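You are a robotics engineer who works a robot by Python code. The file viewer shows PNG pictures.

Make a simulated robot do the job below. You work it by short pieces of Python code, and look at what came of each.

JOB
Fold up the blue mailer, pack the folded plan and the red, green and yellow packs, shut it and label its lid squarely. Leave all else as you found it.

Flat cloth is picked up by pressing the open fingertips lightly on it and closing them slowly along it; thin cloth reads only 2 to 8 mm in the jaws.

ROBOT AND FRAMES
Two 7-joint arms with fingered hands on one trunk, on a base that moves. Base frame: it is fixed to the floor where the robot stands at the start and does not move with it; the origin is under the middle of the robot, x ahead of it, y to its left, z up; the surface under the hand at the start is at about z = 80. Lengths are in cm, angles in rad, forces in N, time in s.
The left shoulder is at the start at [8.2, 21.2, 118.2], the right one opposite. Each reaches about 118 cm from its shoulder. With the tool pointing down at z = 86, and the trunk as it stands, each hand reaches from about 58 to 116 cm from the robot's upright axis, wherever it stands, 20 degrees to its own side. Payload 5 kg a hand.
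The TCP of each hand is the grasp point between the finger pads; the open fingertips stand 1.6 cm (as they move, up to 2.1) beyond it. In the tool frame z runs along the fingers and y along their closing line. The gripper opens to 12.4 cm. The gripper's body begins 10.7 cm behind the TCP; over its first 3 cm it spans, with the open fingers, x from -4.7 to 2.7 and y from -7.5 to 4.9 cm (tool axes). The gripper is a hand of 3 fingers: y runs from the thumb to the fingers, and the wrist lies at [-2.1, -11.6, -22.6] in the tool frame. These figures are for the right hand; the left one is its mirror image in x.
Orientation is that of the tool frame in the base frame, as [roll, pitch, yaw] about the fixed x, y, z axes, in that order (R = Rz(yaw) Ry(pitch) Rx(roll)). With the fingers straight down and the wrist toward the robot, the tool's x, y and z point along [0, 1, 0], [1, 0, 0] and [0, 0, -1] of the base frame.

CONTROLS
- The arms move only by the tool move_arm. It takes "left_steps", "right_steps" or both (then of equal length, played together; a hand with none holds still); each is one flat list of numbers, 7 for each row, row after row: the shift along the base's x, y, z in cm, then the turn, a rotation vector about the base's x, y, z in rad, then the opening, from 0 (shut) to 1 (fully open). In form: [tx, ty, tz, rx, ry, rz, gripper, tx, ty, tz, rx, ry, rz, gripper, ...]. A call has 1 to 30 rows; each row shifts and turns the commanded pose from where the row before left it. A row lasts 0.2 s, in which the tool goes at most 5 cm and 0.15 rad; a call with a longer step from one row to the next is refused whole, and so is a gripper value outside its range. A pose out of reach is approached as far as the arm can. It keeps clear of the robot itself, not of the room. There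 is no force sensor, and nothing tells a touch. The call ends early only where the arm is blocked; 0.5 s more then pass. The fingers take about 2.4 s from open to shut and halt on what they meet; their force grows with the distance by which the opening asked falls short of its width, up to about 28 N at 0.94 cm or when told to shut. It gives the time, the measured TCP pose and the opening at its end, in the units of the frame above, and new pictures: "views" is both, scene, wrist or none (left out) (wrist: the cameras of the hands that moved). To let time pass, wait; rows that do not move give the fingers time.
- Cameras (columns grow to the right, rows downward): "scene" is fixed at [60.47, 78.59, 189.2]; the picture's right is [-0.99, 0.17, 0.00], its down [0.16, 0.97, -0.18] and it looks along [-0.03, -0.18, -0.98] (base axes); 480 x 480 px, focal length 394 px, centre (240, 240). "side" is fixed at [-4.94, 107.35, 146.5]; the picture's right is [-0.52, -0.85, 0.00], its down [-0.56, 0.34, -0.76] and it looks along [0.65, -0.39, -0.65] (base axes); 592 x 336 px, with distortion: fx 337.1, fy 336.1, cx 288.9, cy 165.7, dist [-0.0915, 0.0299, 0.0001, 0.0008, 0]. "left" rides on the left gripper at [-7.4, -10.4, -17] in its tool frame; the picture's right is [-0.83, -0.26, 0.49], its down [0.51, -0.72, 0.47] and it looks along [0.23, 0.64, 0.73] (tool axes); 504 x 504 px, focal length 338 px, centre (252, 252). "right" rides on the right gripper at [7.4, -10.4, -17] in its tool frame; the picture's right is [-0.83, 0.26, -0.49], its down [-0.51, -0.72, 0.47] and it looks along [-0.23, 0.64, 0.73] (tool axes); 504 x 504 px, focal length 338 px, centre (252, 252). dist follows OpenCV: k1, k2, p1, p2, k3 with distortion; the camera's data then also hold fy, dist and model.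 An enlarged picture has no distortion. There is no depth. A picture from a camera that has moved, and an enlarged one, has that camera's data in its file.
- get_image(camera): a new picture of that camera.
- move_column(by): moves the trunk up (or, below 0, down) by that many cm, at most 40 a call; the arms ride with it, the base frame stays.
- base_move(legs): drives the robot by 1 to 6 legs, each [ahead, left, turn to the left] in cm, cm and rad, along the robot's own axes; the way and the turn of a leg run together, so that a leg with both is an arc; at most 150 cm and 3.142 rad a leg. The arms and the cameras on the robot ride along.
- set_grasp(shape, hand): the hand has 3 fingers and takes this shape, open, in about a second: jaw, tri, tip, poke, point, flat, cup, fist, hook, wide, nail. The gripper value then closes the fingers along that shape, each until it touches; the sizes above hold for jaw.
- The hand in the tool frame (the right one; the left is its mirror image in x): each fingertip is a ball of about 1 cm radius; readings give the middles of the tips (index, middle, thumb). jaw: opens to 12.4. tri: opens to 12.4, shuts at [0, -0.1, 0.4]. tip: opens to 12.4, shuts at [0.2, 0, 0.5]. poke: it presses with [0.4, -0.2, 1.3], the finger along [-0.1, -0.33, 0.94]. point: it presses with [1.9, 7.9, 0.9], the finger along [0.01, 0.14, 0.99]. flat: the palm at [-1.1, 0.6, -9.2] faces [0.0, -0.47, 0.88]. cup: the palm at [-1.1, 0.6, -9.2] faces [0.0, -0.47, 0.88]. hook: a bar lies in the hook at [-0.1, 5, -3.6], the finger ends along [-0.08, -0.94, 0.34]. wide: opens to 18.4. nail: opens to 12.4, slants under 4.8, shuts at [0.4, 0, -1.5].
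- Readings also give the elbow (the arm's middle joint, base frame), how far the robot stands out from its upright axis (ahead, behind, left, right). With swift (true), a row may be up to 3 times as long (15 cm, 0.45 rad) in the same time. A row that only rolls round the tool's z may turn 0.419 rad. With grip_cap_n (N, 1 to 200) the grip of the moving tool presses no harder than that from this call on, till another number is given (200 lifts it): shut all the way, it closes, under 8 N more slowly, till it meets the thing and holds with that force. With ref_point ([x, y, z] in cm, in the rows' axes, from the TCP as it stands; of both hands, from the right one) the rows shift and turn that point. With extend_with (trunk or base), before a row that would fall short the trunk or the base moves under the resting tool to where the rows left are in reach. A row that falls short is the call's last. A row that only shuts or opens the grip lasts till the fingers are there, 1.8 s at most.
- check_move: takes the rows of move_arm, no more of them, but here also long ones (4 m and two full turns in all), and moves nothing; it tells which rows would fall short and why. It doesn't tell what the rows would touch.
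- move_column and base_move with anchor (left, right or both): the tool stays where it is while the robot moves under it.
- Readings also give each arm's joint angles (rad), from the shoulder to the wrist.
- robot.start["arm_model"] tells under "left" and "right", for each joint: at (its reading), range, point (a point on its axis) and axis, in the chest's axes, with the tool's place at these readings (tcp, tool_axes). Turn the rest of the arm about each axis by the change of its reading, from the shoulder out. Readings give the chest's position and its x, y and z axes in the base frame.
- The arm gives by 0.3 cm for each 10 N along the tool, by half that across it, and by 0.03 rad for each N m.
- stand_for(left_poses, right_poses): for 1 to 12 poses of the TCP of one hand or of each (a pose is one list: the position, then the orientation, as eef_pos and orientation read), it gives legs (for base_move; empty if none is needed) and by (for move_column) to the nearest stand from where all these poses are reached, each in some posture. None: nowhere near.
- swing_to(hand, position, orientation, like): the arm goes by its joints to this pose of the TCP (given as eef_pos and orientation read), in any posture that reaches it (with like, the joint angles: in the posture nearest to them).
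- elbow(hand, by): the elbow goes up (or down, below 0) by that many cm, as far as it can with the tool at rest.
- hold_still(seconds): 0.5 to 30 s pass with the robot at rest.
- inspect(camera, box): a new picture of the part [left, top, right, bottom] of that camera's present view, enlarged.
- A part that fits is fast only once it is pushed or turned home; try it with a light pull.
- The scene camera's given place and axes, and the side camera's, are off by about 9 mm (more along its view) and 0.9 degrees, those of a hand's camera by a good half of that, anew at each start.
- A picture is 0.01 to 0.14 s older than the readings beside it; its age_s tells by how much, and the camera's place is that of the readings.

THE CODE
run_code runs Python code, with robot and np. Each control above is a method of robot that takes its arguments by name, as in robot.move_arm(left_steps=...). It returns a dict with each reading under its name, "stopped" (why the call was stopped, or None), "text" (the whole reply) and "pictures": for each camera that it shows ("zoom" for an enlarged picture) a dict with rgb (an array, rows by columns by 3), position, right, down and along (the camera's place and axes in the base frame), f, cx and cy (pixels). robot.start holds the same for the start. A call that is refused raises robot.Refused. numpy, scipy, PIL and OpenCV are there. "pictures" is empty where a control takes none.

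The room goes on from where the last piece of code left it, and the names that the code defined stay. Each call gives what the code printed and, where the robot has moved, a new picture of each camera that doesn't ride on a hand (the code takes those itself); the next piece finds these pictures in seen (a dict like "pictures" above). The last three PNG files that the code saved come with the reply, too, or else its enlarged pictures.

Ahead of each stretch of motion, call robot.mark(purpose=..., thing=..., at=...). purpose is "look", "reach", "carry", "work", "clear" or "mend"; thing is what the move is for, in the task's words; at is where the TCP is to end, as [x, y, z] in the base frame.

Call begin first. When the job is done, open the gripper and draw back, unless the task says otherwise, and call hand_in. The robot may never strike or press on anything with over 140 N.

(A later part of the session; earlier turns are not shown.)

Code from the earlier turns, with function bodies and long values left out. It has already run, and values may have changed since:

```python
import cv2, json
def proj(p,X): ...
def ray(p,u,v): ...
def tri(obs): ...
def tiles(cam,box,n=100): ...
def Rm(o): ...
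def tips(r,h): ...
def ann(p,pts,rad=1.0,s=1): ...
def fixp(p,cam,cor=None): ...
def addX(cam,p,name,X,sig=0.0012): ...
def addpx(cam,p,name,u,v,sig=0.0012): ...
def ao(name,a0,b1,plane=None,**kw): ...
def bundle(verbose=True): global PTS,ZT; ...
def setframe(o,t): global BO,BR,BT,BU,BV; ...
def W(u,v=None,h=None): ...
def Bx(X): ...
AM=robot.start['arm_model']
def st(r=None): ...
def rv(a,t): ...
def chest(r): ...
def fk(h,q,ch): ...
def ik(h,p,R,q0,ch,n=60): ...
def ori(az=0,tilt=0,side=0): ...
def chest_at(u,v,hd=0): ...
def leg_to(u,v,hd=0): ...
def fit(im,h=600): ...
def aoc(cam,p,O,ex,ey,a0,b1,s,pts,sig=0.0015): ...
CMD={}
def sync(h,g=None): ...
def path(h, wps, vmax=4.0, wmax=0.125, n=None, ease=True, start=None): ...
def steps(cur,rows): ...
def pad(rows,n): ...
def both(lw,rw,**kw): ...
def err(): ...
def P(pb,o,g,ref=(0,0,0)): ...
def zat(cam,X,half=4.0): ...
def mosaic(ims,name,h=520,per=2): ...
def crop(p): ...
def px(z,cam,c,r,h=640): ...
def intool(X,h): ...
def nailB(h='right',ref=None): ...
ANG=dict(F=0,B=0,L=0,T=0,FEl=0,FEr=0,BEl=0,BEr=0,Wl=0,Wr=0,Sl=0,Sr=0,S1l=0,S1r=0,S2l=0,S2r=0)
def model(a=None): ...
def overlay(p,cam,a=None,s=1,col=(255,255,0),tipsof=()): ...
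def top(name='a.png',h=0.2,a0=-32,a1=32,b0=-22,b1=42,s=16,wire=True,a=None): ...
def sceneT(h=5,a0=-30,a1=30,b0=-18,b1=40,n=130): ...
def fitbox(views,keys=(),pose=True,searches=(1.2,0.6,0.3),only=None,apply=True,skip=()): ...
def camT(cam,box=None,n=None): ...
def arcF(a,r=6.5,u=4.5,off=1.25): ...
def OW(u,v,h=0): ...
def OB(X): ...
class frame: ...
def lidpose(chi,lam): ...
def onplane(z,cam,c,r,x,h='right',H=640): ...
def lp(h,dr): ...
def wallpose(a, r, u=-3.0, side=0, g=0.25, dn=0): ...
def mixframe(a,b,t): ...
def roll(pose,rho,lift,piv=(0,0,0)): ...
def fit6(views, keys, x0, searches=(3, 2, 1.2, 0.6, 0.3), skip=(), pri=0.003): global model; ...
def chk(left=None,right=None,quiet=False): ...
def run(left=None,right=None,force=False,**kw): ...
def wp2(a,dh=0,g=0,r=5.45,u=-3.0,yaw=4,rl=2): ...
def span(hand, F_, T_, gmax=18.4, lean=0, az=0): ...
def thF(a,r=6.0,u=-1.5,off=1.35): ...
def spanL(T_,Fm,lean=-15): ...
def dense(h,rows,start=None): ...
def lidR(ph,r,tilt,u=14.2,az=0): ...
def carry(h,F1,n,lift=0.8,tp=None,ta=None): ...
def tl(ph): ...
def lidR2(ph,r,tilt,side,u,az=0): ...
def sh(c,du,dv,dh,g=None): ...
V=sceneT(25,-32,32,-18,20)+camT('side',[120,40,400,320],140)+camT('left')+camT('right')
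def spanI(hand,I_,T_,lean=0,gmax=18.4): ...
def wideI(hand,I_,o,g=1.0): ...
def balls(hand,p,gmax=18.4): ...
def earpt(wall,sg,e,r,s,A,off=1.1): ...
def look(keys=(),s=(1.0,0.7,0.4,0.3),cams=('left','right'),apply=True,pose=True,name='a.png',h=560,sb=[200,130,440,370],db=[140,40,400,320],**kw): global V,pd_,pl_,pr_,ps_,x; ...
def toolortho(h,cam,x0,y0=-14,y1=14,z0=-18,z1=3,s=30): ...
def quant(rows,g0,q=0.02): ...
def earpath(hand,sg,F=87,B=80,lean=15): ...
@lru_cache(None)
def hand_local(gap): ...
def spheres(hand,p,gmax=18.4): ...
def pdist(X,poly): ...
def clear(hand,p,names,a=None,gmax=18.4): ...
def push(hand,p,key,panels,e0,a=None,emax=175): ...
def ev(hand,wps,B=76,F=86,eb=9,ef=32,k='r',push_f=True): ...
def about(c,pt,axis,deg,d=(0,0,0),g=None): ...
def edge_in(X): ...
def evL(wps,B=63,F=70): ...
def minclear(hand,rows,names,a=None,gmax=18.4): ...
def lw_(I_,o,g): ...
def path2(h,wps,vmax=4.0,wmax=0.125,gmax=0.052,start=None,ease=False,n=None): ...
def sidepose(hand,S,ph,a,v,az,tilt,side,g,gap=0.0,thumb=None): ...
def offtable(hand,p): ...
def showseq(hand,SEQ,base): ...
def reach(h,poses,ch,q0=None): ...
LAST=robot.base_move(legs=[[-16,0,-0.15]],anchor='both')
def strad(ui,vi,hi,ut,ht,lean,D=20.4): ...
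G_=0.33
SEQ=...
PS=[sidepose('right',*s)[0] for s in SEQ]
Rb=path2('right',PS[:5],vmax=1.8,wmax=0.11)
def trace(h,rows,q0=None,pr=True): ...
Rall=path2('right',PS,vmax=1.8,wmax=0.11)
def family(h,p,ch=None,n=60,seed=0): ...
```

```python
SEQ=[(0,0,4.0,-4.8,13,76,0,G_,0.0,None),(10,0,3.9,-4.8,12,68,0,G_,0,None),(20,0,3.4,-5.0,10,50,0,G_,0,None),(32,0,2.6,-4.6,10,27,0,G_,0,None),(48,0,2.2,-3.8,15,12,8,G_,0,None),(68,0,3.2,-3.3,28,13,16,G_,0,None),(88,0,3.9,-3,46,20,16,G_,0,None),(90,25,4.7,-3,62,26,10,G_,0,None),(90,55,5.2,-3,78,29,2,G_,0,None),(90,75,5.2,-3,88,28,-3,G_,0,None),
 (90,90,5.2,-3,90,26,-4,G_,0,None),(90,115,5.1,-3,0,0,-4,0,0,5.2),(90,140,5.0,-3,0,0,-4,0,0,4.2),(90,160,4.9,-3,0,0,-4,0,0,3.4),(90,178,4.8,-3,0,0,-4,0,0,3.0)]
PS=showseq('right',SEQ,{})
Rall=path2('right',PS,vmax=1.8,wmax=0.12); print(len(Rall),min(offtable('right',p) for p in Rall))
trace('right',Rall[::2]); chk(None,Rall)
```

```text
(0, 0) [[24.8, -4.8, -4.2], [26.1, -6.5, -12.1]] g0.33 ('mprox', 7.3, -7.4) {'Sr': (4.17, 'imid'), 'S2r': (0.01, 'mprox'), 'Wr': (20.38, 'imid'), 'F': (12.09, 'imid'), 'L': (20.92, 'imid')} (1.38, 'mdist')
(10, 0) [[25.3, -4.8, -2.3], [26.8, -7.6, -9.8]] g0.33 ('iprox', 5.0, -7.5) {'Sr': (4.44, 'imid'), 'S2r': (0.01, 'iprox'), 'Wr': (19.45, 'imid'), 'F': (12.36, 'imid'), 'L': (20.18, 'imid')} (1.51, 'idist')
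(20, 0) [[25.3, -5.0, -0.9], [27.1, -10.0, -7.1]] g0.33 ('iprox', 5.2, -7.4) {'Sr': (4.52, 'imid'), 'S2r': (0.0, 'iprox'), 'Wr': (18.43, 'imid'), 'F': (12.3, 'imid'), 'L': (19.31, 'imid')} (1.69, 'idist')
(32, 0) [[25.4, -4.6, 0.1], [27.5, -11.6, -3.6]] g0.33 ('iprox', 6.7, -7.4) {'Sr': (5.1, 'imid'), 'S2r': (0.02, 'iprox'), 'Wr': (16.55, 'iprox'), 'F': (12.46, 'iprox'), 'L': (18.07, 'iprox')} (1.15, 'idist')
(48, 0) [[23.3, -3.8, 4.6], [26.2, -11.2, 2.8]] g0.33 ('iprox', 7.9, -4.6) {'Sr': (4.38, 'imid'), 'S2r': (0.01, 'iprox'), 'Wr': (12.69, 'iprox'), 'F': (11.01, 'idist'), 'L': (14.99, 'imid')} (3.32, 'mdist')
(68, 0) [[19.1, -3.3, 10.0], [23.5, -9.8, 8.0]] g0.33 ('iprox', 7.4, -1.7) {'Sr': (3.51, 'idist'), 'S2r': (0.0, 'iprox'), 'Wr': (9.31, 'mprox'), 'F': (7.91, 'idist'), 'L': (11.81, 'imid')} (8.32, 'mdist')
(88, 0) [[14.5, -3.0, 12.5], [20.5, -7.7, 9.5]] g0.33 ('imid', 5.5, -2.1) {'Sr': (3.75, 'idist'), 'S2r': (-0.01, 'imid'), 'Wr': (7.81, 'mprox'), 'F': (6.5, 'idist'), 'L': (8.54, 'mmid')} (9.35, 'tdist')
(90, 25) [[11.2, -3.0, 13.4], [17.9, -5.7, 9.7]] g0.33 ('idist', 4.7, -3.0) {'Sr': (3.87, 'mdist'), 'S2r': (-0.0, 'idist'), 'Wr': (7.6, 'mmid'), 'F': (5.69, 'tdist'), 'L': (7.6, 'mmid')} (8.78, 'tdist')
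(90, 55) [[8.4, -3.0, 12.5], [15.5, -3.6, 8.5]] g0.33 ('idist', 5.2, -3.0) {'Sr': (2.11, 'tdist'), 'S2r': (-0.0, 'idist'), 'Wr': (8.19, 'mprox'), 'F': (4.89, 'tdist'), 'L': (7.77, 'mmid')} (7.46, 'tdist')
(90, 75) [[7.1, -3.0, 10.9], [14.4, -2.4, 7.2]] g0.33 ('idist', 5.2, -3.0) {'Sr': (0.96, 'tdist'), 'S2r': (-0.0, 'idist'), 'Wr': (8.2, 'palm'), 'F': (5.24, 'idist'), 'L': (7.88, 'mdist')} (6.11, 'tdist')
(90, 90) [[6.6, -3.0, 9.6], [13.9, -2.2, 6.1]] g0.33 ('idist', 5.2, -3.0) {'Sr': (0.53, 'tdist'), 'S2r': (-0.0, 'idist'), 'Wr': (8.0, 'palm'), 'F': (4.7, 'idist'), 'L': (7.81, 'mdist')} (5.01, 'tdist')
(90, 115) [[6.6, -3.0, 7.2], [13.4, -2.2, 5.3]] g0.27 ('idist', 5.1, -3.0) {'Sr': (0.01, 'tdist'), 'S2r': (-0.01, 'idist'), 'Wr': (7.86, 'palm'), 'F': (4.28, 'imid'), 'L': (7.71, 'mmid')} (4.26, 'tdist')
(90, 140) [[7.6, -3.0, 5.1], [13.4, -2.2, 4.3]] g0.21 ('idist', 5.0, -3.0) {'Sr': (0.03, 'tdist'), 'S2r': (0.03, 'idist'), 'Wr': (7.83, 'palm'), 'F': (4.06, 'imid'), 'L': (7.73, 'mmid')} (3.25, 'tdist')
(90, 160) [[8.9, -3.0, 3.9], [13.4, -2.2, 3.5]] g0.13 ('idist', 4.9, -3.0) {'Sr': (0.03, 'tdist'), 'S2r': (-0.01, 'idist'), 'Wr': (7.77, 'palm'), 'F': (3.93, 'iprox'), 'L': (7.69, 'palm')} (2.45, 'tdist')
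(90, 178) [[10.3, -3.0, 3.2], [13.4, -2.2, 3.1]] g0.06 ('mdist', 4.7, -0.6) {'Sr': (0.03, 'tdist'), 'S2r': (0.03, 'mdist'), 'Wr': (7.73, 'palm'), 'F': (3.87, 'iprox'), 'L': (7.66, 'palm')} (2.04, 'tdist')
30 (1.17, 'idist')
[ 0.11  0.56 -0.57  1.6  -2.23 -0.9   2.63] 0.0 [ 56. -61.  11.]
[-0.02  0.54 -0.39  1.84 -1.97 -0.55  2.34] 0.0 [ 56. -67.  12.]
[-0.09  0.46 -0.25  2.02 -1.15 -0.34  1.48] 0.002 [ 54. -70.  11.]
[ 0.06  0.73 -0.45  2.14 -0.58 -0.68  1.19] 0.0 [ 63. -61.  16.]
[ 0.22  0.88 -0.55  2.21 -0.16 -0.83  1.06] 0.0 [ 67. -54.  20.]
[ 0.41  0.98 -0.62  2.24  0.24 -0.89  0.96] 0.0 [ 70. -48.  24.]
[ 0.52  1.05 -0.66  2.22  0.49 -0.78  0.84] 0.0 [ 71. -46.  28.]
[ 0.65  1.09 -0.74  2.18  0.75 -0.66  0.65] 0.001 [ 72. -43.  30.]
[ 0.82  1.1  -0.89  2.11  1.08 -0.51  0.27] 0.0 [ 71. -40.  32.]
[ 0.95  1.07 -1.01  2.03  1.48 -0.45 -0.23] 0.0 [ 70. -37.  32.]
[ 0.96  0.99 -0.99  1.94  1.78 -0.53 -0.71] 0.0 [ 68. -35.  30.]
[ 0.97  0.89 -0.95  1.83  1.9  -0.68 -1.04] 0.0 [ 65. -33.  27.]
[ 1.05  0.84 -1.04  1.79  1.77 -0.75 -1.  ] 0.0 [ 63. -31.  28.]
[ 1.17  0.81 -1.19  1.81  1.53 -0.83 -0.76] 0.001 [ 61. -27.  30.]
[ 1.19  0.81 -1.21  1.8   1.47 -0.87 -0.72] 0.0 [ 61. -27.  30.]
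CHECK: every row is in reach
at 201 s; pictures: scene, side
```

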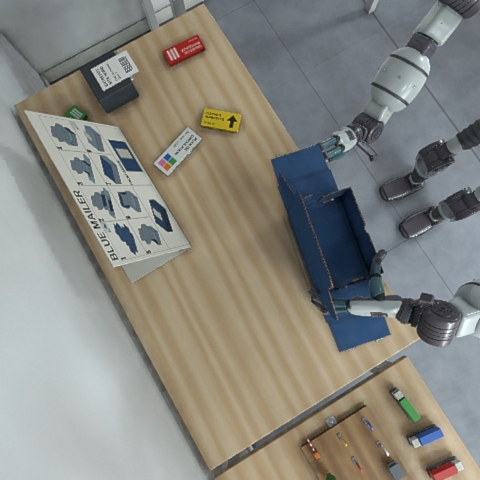

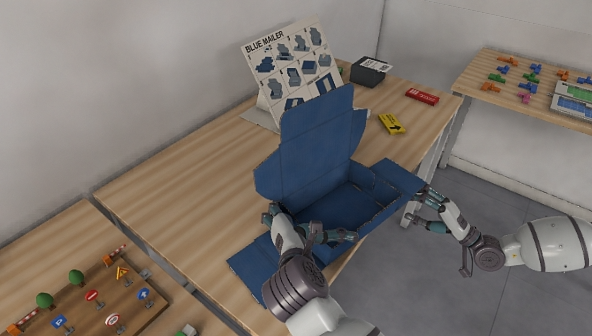

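```python
SEQ[3:8]=[(32,0,2.2,-4.8,8,29,4,G_,0,None),(48,0,2.0,-4.8,8,22,14,G_,0,None),(68,0,3.0,-4.2,20,16,26,G_,0,None),(88,0,3.9,-3.2,44,19,20,G_,0,None),(90,25,4.7,-3,62,26,10,G_,0,None)]
PS=showseq('right',SEQ[:8],{})+[sidepose('right',*s)[0] for s in SEQ[8:]]
Rall=path2('right',PS,vmax=1.8,wmax=0.12); print(len(Rall),min(offtable('right',p) for p in Rall))
trace('right',Rall[::2]); chk(None,Rall)
S_=0
for p in Rall[:17]:
    S_,c=push('right',p,'Sr',['S2r','Sr'],S_,{},95); print(S_,c)
```

```text
(0, 0) [[24.8, -4.8, -4.2], [26.1, -6.5, -12.1]] g0.33 ('mprox', 7.3, -7.4) {'Sr': (4.17, 'imid'), 'S2r': (0.01, 'mprox'), 'Wr': (20.38, 'imid'), 'F': (12.09, 'imid'), 'L': (20.92, 'imid')} (1.38, 'mdist')
(10, 0) [[25.3, -4.8, -2.3], [26.8, -7.6, -9.8]] g0.33 ('iprox', 5.0, -7.5) {'Sr': (4.44, 'imid'), 'S2r': (0.01, 'iprox'), 'Wr': (19.45, 'imid'), 'F': (12.36, 'imid'), 'L': (20.18, 'imid')} (1.51, 'idist')
(20, 0) [[25.3, -5.0, -0.9], [27.1, -10.0, -7.1]] g0.33 ('iprox', 5.2, -7.4) {'Sr': (4.52, 'imid'), 'S2r': (0.0, 'iprox'), 'Wr': (18.43, 'imid'), 'F': (12.3, 'imid'), 'L': (19.31, 'imid')} (1.69, 'idist')
(32, 0) [[24.8, -4.8, 0.3], [26.6, -11.7, -3.7]] g0.33 ('iprox', 6.4, -7.4) {'Sr': (4.72, 'imid'), 'S2r': (0.0, 'iprox'), 'Wr': (16.54, 'iprox'), 'F': (12.0, 'idist'), 'L': (17.97, 'imid')} (1.34, 'idist')
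(48, 0) [[22.5, -4.8, 5.1], [24.3, -12.1, 1.9]] g0.33 ('iprox', 7.6, -6.1) {'Sr': (3.84, 'idist'), 'S2r': (0.0, 'iprox'), 'Wr': (13.95, 'imid'), 'F': (9.87, 'idist'), 'L': (15.45, 'imid')} (3.89, 'mdist')
(68, 0) [[18.2, -4.2, 10.2], [21.5, -11.2, 7.6]] g0.33 ('imid', 4.4, -3.0) {'Sr': (2.89, 'idist'), 'S2r': (-0.01, 'imid'), 'Wr': (10.38, 'mprox'), 'F': (6.73, 'idist'), 'L': (12.23, 'imid')} (8.09, 'mdist')
(88, 0) [[14.4, -3.2, 12.5], [20.3, -8.1, 9.5]] g0.33 ('imid', 5.4, -2.2) {'Sr': (3.73, 'idist'), 'S2r': (-0.01, 'imid'), 'Wr': (7.81, 'mprox'), 'F': (6.34, 'idist'), 'L': (8.67, 'mmid')} (9.59, 'tdist')
(90, 25) [[11.2, -3.0, 13.4], [17.9, -5.7, 9.7]] g0.33 ('idist', 4.7, -3.0) {'Sr': (3.87, 'mdist'), 'S2r': (-0.0, 'idist'), 'Wr': (7.6, 'mmid'), 'F': (5.69, 'tdist'), 'L': (7.6, 'mmid')} (8.78, 'tdist')
30 (1.34, 'idist')
[ 0.11  0.56 -0.57  1.6  -2.23 -0.89  2.63] 0.0 [ 56. -61.  11.]
[-0.03  0.53 -0.39  1.85 -1.96 -0.54  2.32] 0.0 [ 56. -67.  12.]
[-0.08  0.48 -0.26  2.03 -1.12 -0.36  1.48] 0.002 [ 54. -70.  11.]
[ 0.07  0.74 -0.46  2.15 -0.54 -0.68  1.22] 0.0 [ 63. -61.  16.]
[ 0.16  0.85 -0.51  2.22 -0.26 -0.75  1.18] 0.001 [ 67. -57.  19.]
[ 0.26  0.94 -0.54  2.25 -0.   -0.74  1.16] 0.0 [ 69. -53.  22.]
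[ 0.44  1.06 -0.64  2.23  0.33 -0.61  1.07] 0.0 [ 72. -48.  27.]
[ 0.69  1.13 -0.85  2.17  0.68 -0.47  0.83] 0.0 [ 73. -43.  32.]
[ 1.01  1.15 -1.14  2.09  1.15 -0.37  0.34] 0.001 [ 72. -38.  36.]
[ 1.15  1.11 -1.26  2.02  1.56 -0.34 -0.21] 0.001 [ 71. -35.  37.]
[ 1.12  1.04 -1.19  1.95  1.87 -0.42 -0.73] 0.0 [ 69. -34.  34.]
[ 1.08  0.94 -1.11  1.84  2.   -0.59 -1.08] 0.0 [ 66. -32.  31.]
[ 1.16  0.88 -1.2   1.79  1.88 -0.66 -1.06] 0.0 [ 63. -29.  31.]
[ 1.3   0.84 -1.36  1.81  1.6  -0.73 -0.77] 0.0 [ 62. -26.  34.]
[ 1.32  0.83 -1.39  1.8   1.54 -0.77 -0.71] 0.0 [ 61. -25.  34.]
CHECK: every row is in reach
5 (0.06, 'iprox', [25.4, -7.5, 1.3])
12 (0.09, 'iprox', [25.5, -7.5, 2.9])
16 (0.11, 'iprox', [25.3, -7.3, 3.8])
19 (0.08, 'iprox', [25.3, -7.4, 4.6])
23 (0.2, 'iprox', [25.1, -7.4, 5.5])
26 (0.09, 'iprox', [25.1, -7.4, 6.4])
30 (0.07, 'iprox', [25.0, -7.4, 7.4])
35 (0.18, 'iprox', [24.9, -7.4, 9.0])
41 (0.22, 'iprox', [24.4, -7.4, 10.7])
46 (0.14, 'iprox', [23.5, -7.1, 11.7])
50 (0.0, 'iprox', [22.7, -5.5, 12.5])
56 (0.13, 'iprox', [21.4, -4.8, 13.7])
62 (0.06, 'iprox', [19.5, -3.1, 13.8])
68 (0.24, 'imid', [17.1, -3.0, 12.0])
74 (0.04, 'imid', [15.9, -2.9, 12.7])
80 (0.06, 'imid', [14.6, -2.6, 13.4])
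86 (0.23, 'imid', [13.2, -2.3, 13.9])
at 201 s; pictures: scene, side
```

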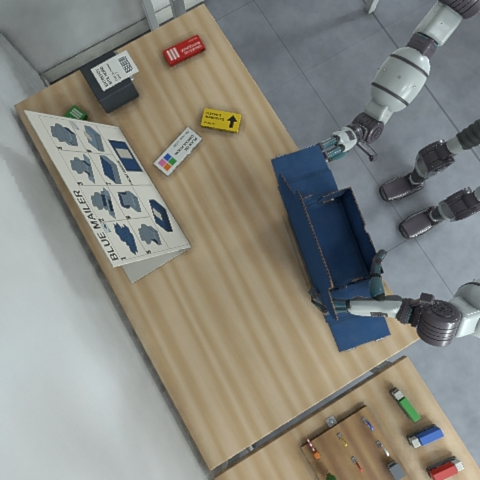

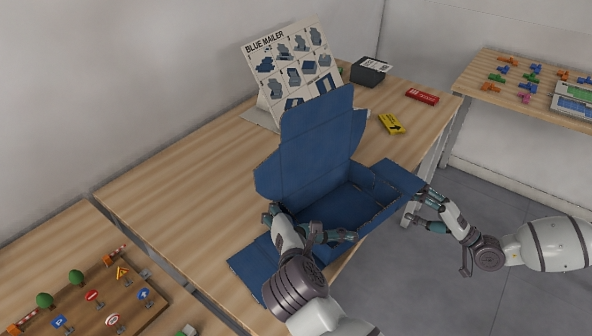

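```python
SEQ[3:5]=[(32,0,1.7,-4.8,8,29,4,G_,0,None),(48,0,1.1,-4.8,8,22,15,G_,0,None)]
PS=[sidepose('right',*s)[0] for s in SEQ]
Rb=path2('right',PS[:6],vmax=1.8,wmax=0.115); print(len(Rb),min(offtable('right',p) for p in Rb))
robot.mark(purpose='work',thing='right side wall of the blue mailer',at=list(map(float,PS[5][0])))
run(right=Rb); err(); print(LAST['right_joint angles'])
ANG.update(Sr=66,BEr=86)
look(['Sr','B'],s=(1.2,0.8,0.5,0.3),skip=('T','Wr','F','FEl','FEr','BEl','BEr'),sb=[190,110,440,380],db=[180,60,440,320])
print(Bx(tips(LAST,'right')),np.degrees(BT))
```

```text
15 (1.15, 'idist')
l meas-cmd B [-0.099 -0.058  0.152] rot [-0.583  0.049  0.191]
r meas-cmd B [ 0.025 -0.215 -0.236] rot [-0.017 -0.331 -0.004]
[0.55, 1.098, -0.724, 2.203, 0.55, -0.531, 0.96]
fit n 447 med 0.087 d [0.354 0.146 1.198] {'Sr': (67.5, 0.2), 'B': (82.0, 0.1)} sd [0.018 0.011 0.042]
[[ 17.755  -4.972   9.754]
 [ 19.7    -3.961   8.751]
 [ 20.953 -12.115   7.331]] 9.444561586183937
at 205 s; pictures: scene, side, a.png
```

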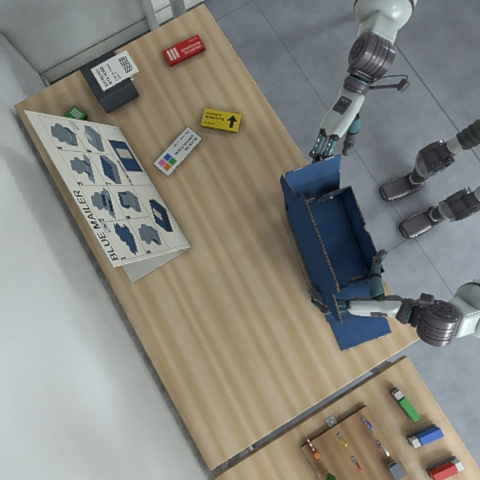

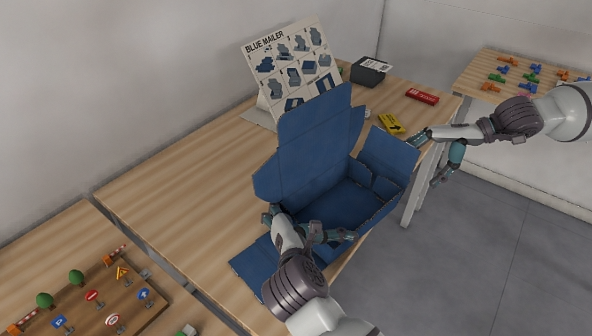

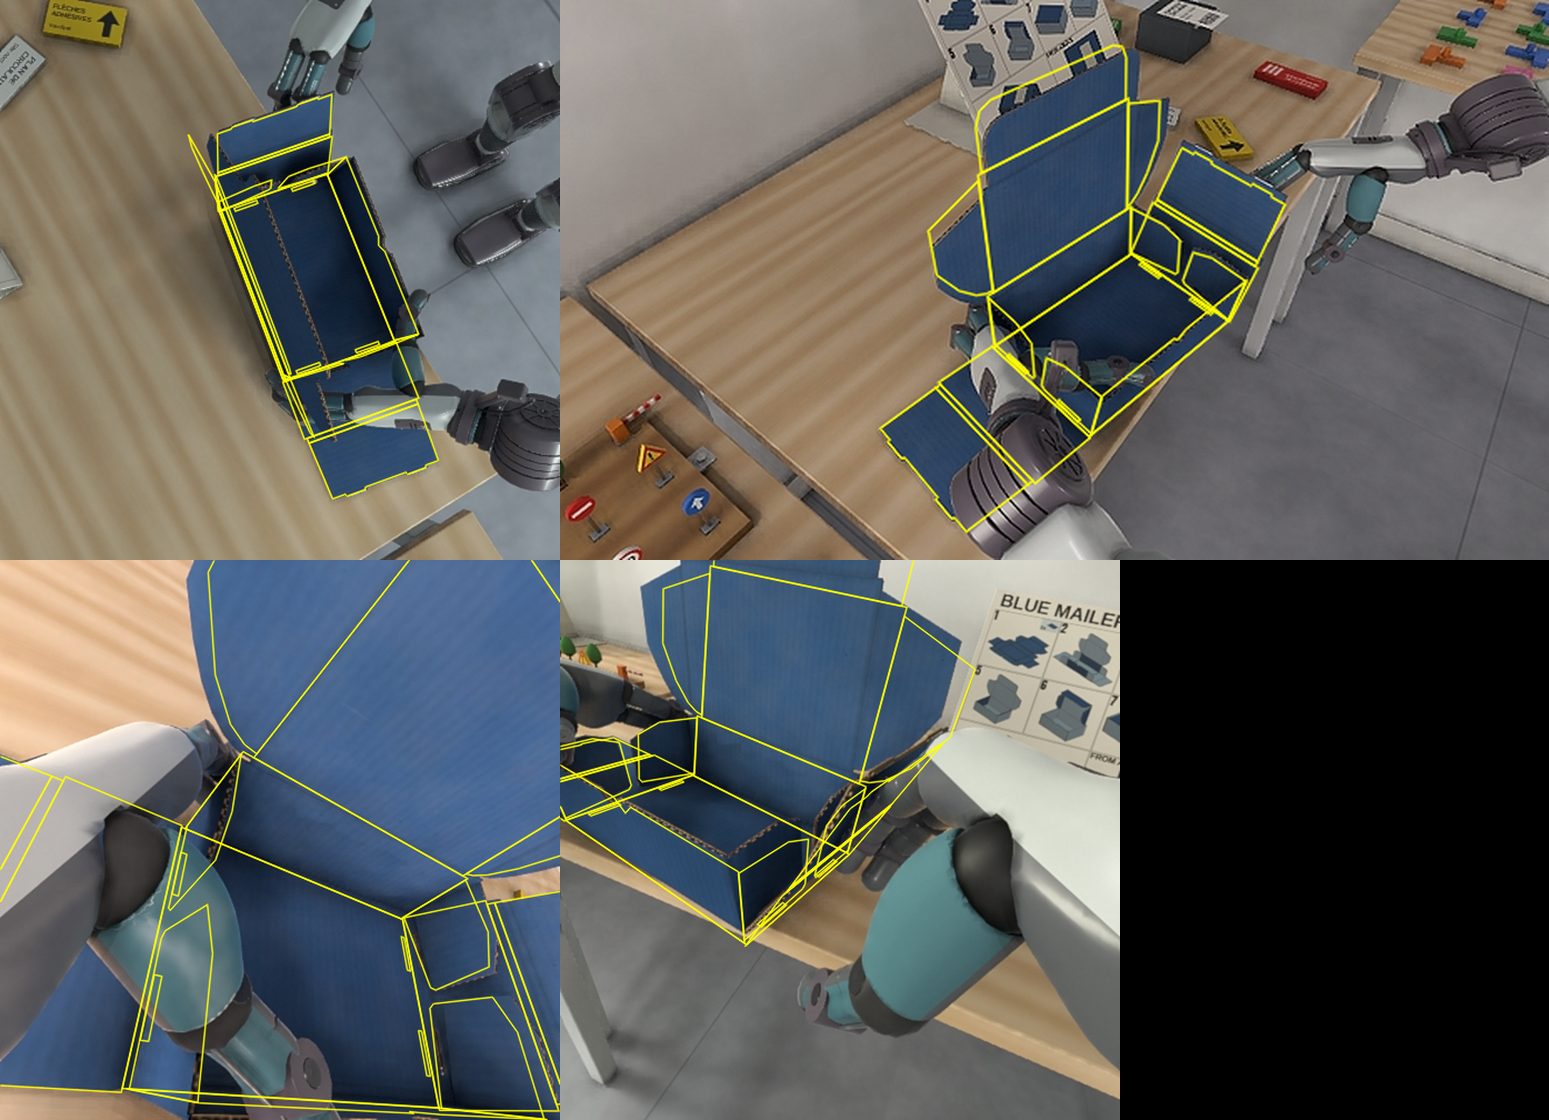

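```python
def ov6(z,cam,M):
    q=fixp(z,cam); im=np.ascontiguousarray(z['rgb'].copy())
    for n,pts in M.items():
        X=W(pts)
        if ((X-q['position'])@q['along']).min()<2: continue
        cv2.polylines(im,[((proj(q,X)-0.5)*16).round().astype(np.int32)],True,(255,255,0),1,cv2.LINE_AA,4)
    return im
ANG.update(B=88,F=80)
res,M=fit6(V,['dh','roll','pitch','B','Sr'],dict(dh=0.3,roll=1.5,pitch=0,B=88,Sr=66),searches=(0.6,0.4,0.3),skip=('T','Wr','F','FEl','FEr','BEr','BEl'))
z1=zat('left',W(12,0,6),13); z3=zat('scene',W(3,-2,6),17); z4=zat('side',W(10,0,6),14); z2=zat('right',W(6,-4,5),12)
mosaic([ov6(z,c,M) for z,c in((z1,'left'),(z2,'right'),(z3,'scene'),(z4,'side'))],'a.png',640,2)
print(Bx(tips(LAST,'left')))
```

```text
fit n 407 med 0.087 d [-0.12   0.003  0.231] {'dh': (0.5, 0.0), 'roll': (1.8, 0.1), 'pitch': (-0.9, 0.2), 'B': (87.9, 0.2), 'Sr': (64.8, 0.3)} sd [0.021 0.015 0.052]
[[-10.794   9.702   5.195]
 [-11.734   9.217   2.932]
 [ -7.882 -10.004   8.946]]
at 205 s; pictures: a.png
```

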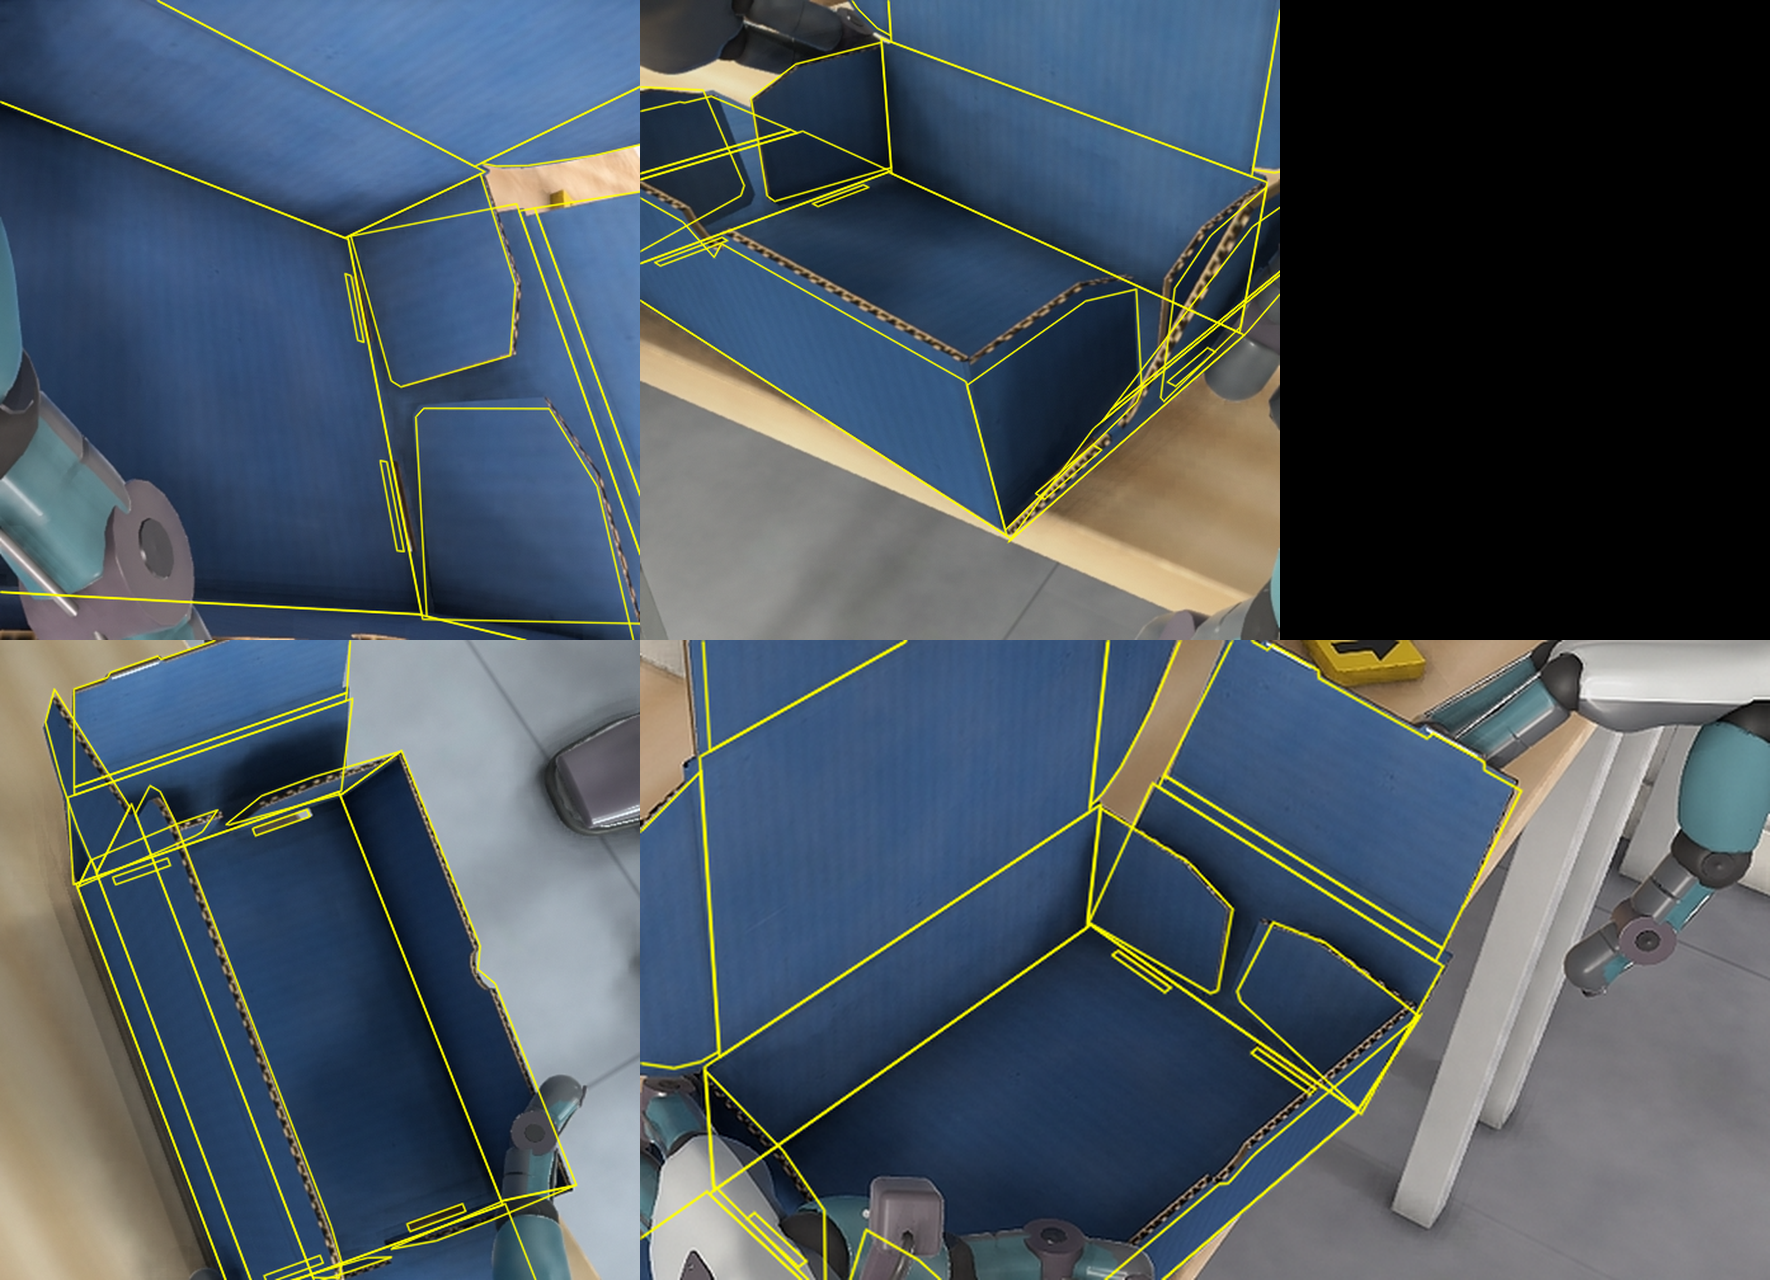

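```python
ANG.update(F=84,B=86)
PS=[sidepose('right',*s)[0] for s in SEQ]
Rb=path2('right',PS[6:11],vmax=1.5,wmax=0.11); print(len(Rb))
l=CMD['left']
robot.mark(purpose='work',thing='right side wall of the blue mailer',at=list(map(float,PS[10][0])))
run(left=[sh(l,0,0.15,-0.12)],right=Rb); err(); print(LAST['right_joint angles'])
ANG.update(Sr=90,S1r=45,S2r=45,BEr=90,FEr=90)
look(['B'],s=(0.8,0.5,0.3),skip=('T','Wr','F','FEl','FEr','BEl','BEr'),sb=[220,150,420,360],db=[240,100,420,280])
print(Bx(tips(LAST,'right')),np.degrees(BT))
```

```text
12
l meas-cmd B [0.08  0.139 0.252] rot [-0.497  0.125  0.166]
r meas-cmd B [-0.172  0.075  0.163] rot [ 0.195  0.271 -0.019]
[1.04, 0.853, -1.037, 1.763, 1.953, -0.742, -1.175]
fit n 476 med 0.063 d [-0.264  0.041  0.095] {'B': (86.0, 0.1)} sd [0.009 0.013 0.045]
[[ 6.523 -3.011  9.679]
 [ 6.772 -0.498  9.774]
 [14.131 -2.186  6.159]] 9.770608207579073
at 208 s; pictures: scene, side, a.png
```

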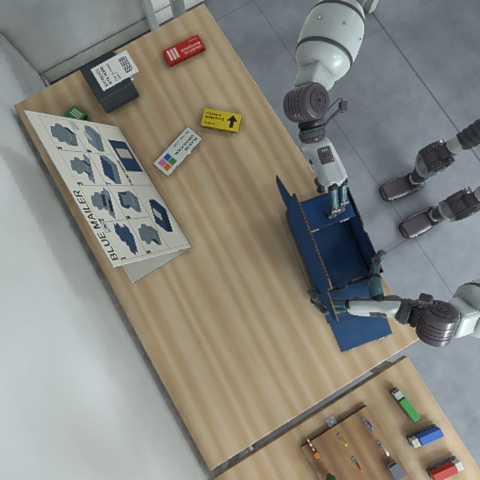

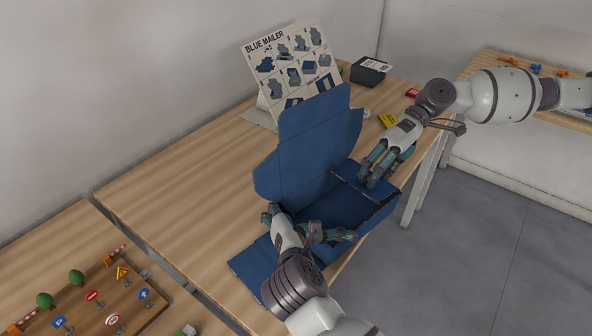

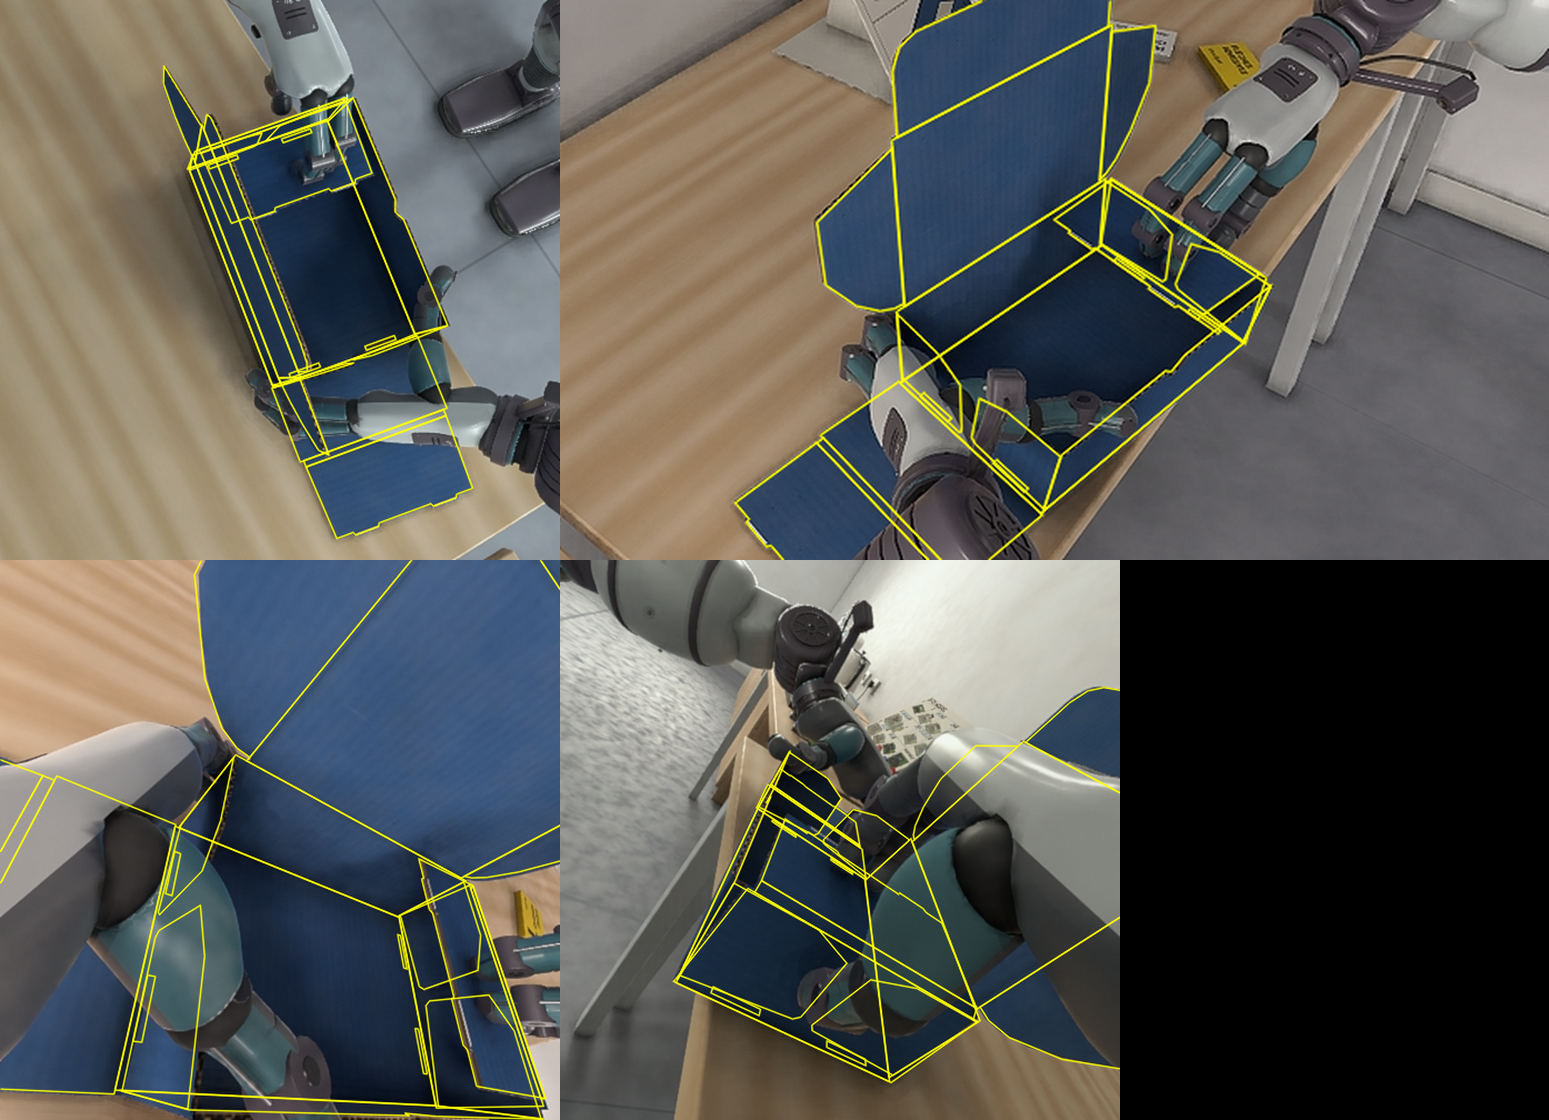

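```python
z1=zat('left',W(10,0,5),11); z2=zat('right',W(11,-7,6),5); z3=zat('scene',W(10,-2,6),11); z4=zat('side',W(10,-2,5),10)
mosaic([np.clip(z['rgb']*1.5,0,255).astype(np.uint8) for z in(z1,z2,z3,z4)],'a.png',640,2)
```

```text
at 208 s; pictures: a.png
```

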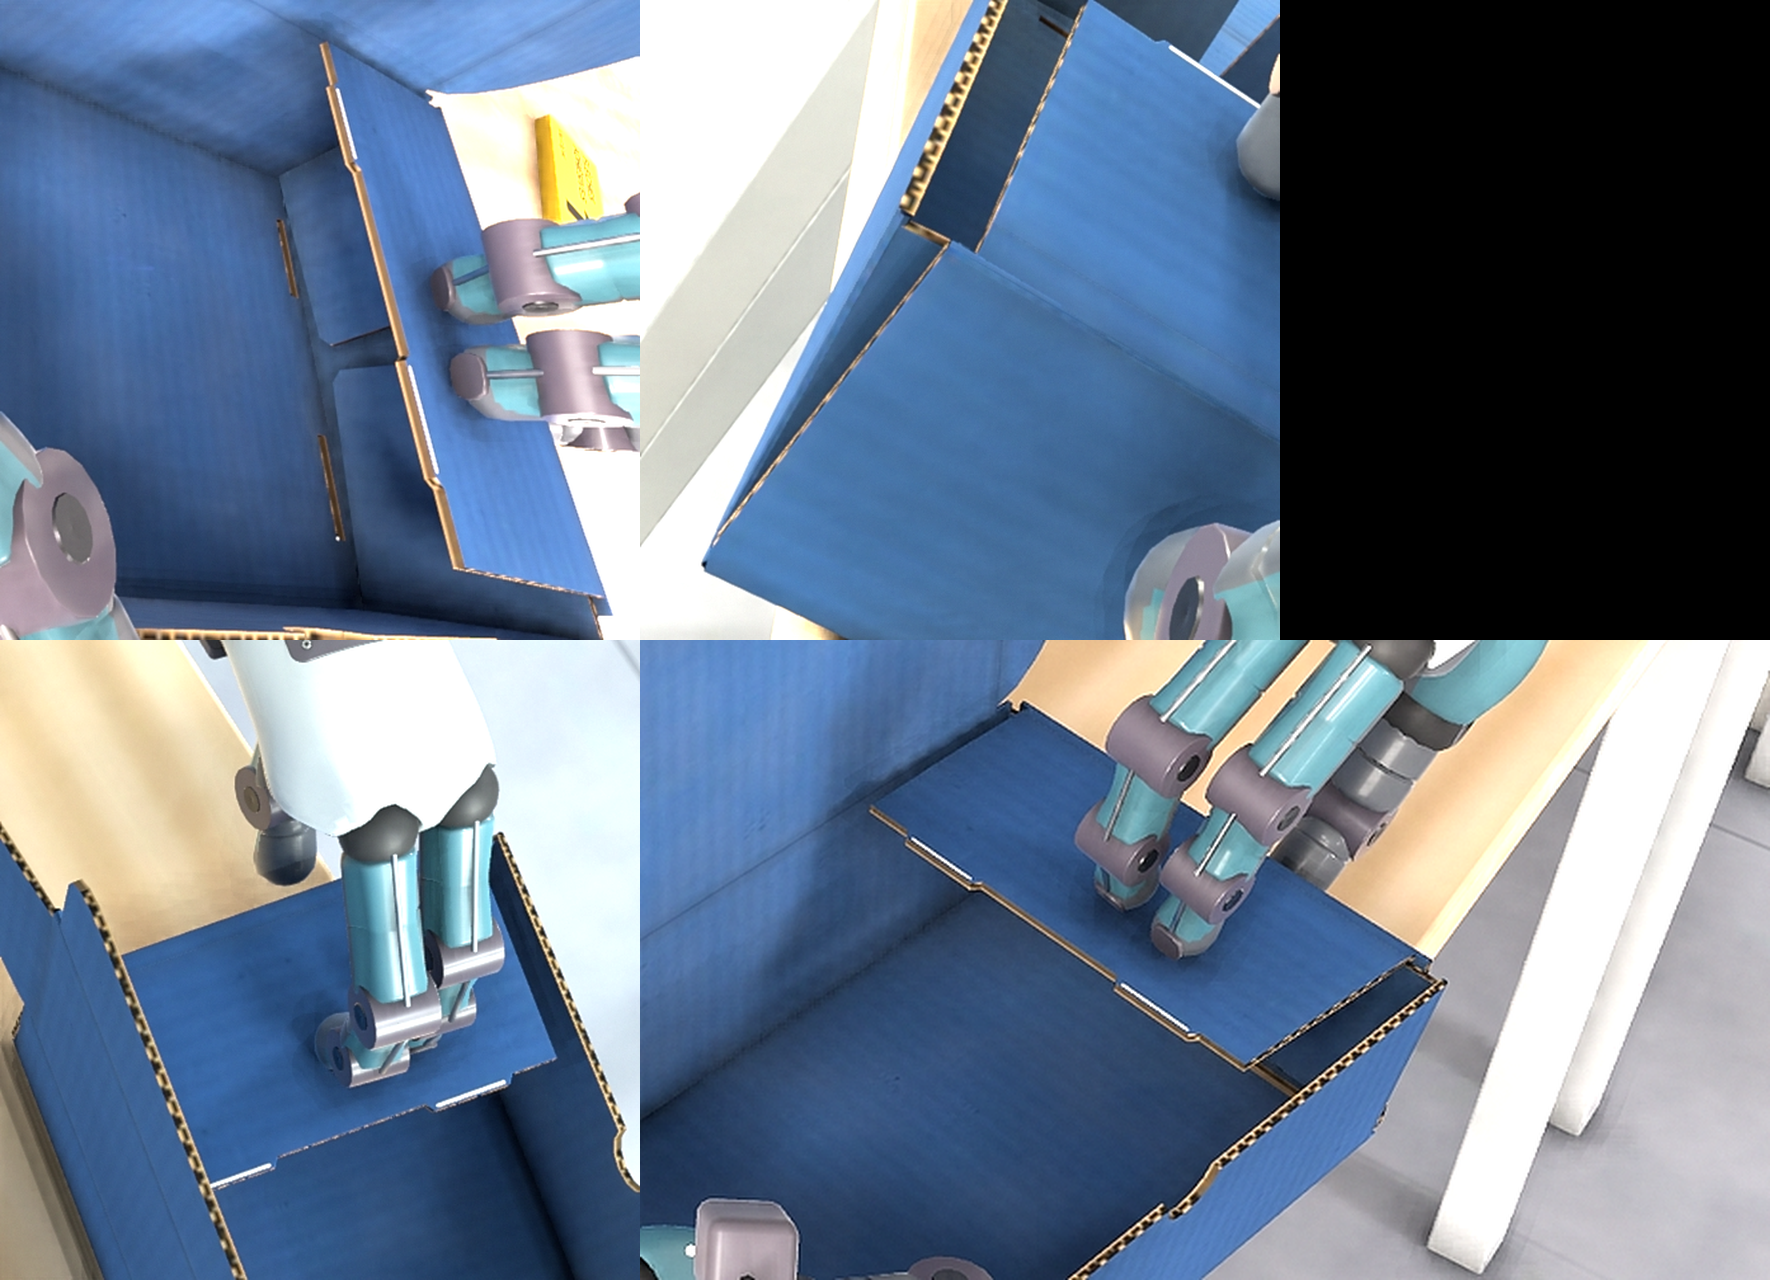

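```python
PS=[sidepose('right',*s)[0] for s in SEQ]
Rb=path2('right',PS[11:],vmax=1.0,wmax=0.08,gmax=0.03); Rb=quant(Rb,CMD['right'][2],0.02); print(len(Rb),[round(r_[2],2) for r_ in Rb],Bx(Rb[-1][0]))
robot.mark(purpose='work',thing='right side wall of the blue mailer',at=list(map(float,PS[-1][0])))
run(right=Rb,grip_cap_n=14); err(); print(LAST['text'][:0],LAST['right_finger_gap'],Bx(tips(LAST,'right')))
print([l for l in LAST['text'].split('\n') if not any(l.startswith(k) for k in('left_','right_','time','trunk','robot','stands','chest','right j','left j'))])
ANG.update(S1r=88,S2r=88)
look(['B'],s=(0.8,0.5,0.3),skip=('T','Wr','F','FEl','FEr','BEl','BEr'),sb=[220,150,420,360],db=[240,100,420,280])
z1=zat('left',W(10,0,4),11); z2=zat('right',W(11,-7,6),5); z3=zat('scene',W(10,-2,4),11); z4=zat('side',W(10,-1,4),10)
mosaic([np.clip(z['rgb']*1.5,0,255).astype(np.uint8) for z in(z1,z2,z3,z4)],'b.png',640,2)
```

```text
10 [0.31, 0.28, 0.25, 0.23, 0.2, 0.17, 0.14, 0.11, 0.09, 0.06] [11.845 -2.18   3.612]
l meas-cmd B [0.087 0.178 0.242] rot [-0.615  0.111  0.191]
r meas-cmd B [-0.231 -0.084 -0.022] rot [ 0.247 -0.101 -0.194]
 3.63 [[ 8.819 -3.076  3.306]
 [ 8.902 -0.628  3.413]
 [13.916 -2.244  3.242]]
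[]
fit n 401 med 0.078 d [ 0.142 -0.084  0.091] {'B': (85.2, 0.1)} sd [0.013 0.013 0.049]
at 211 s; pictures: scene, side, a.png, b.png
```

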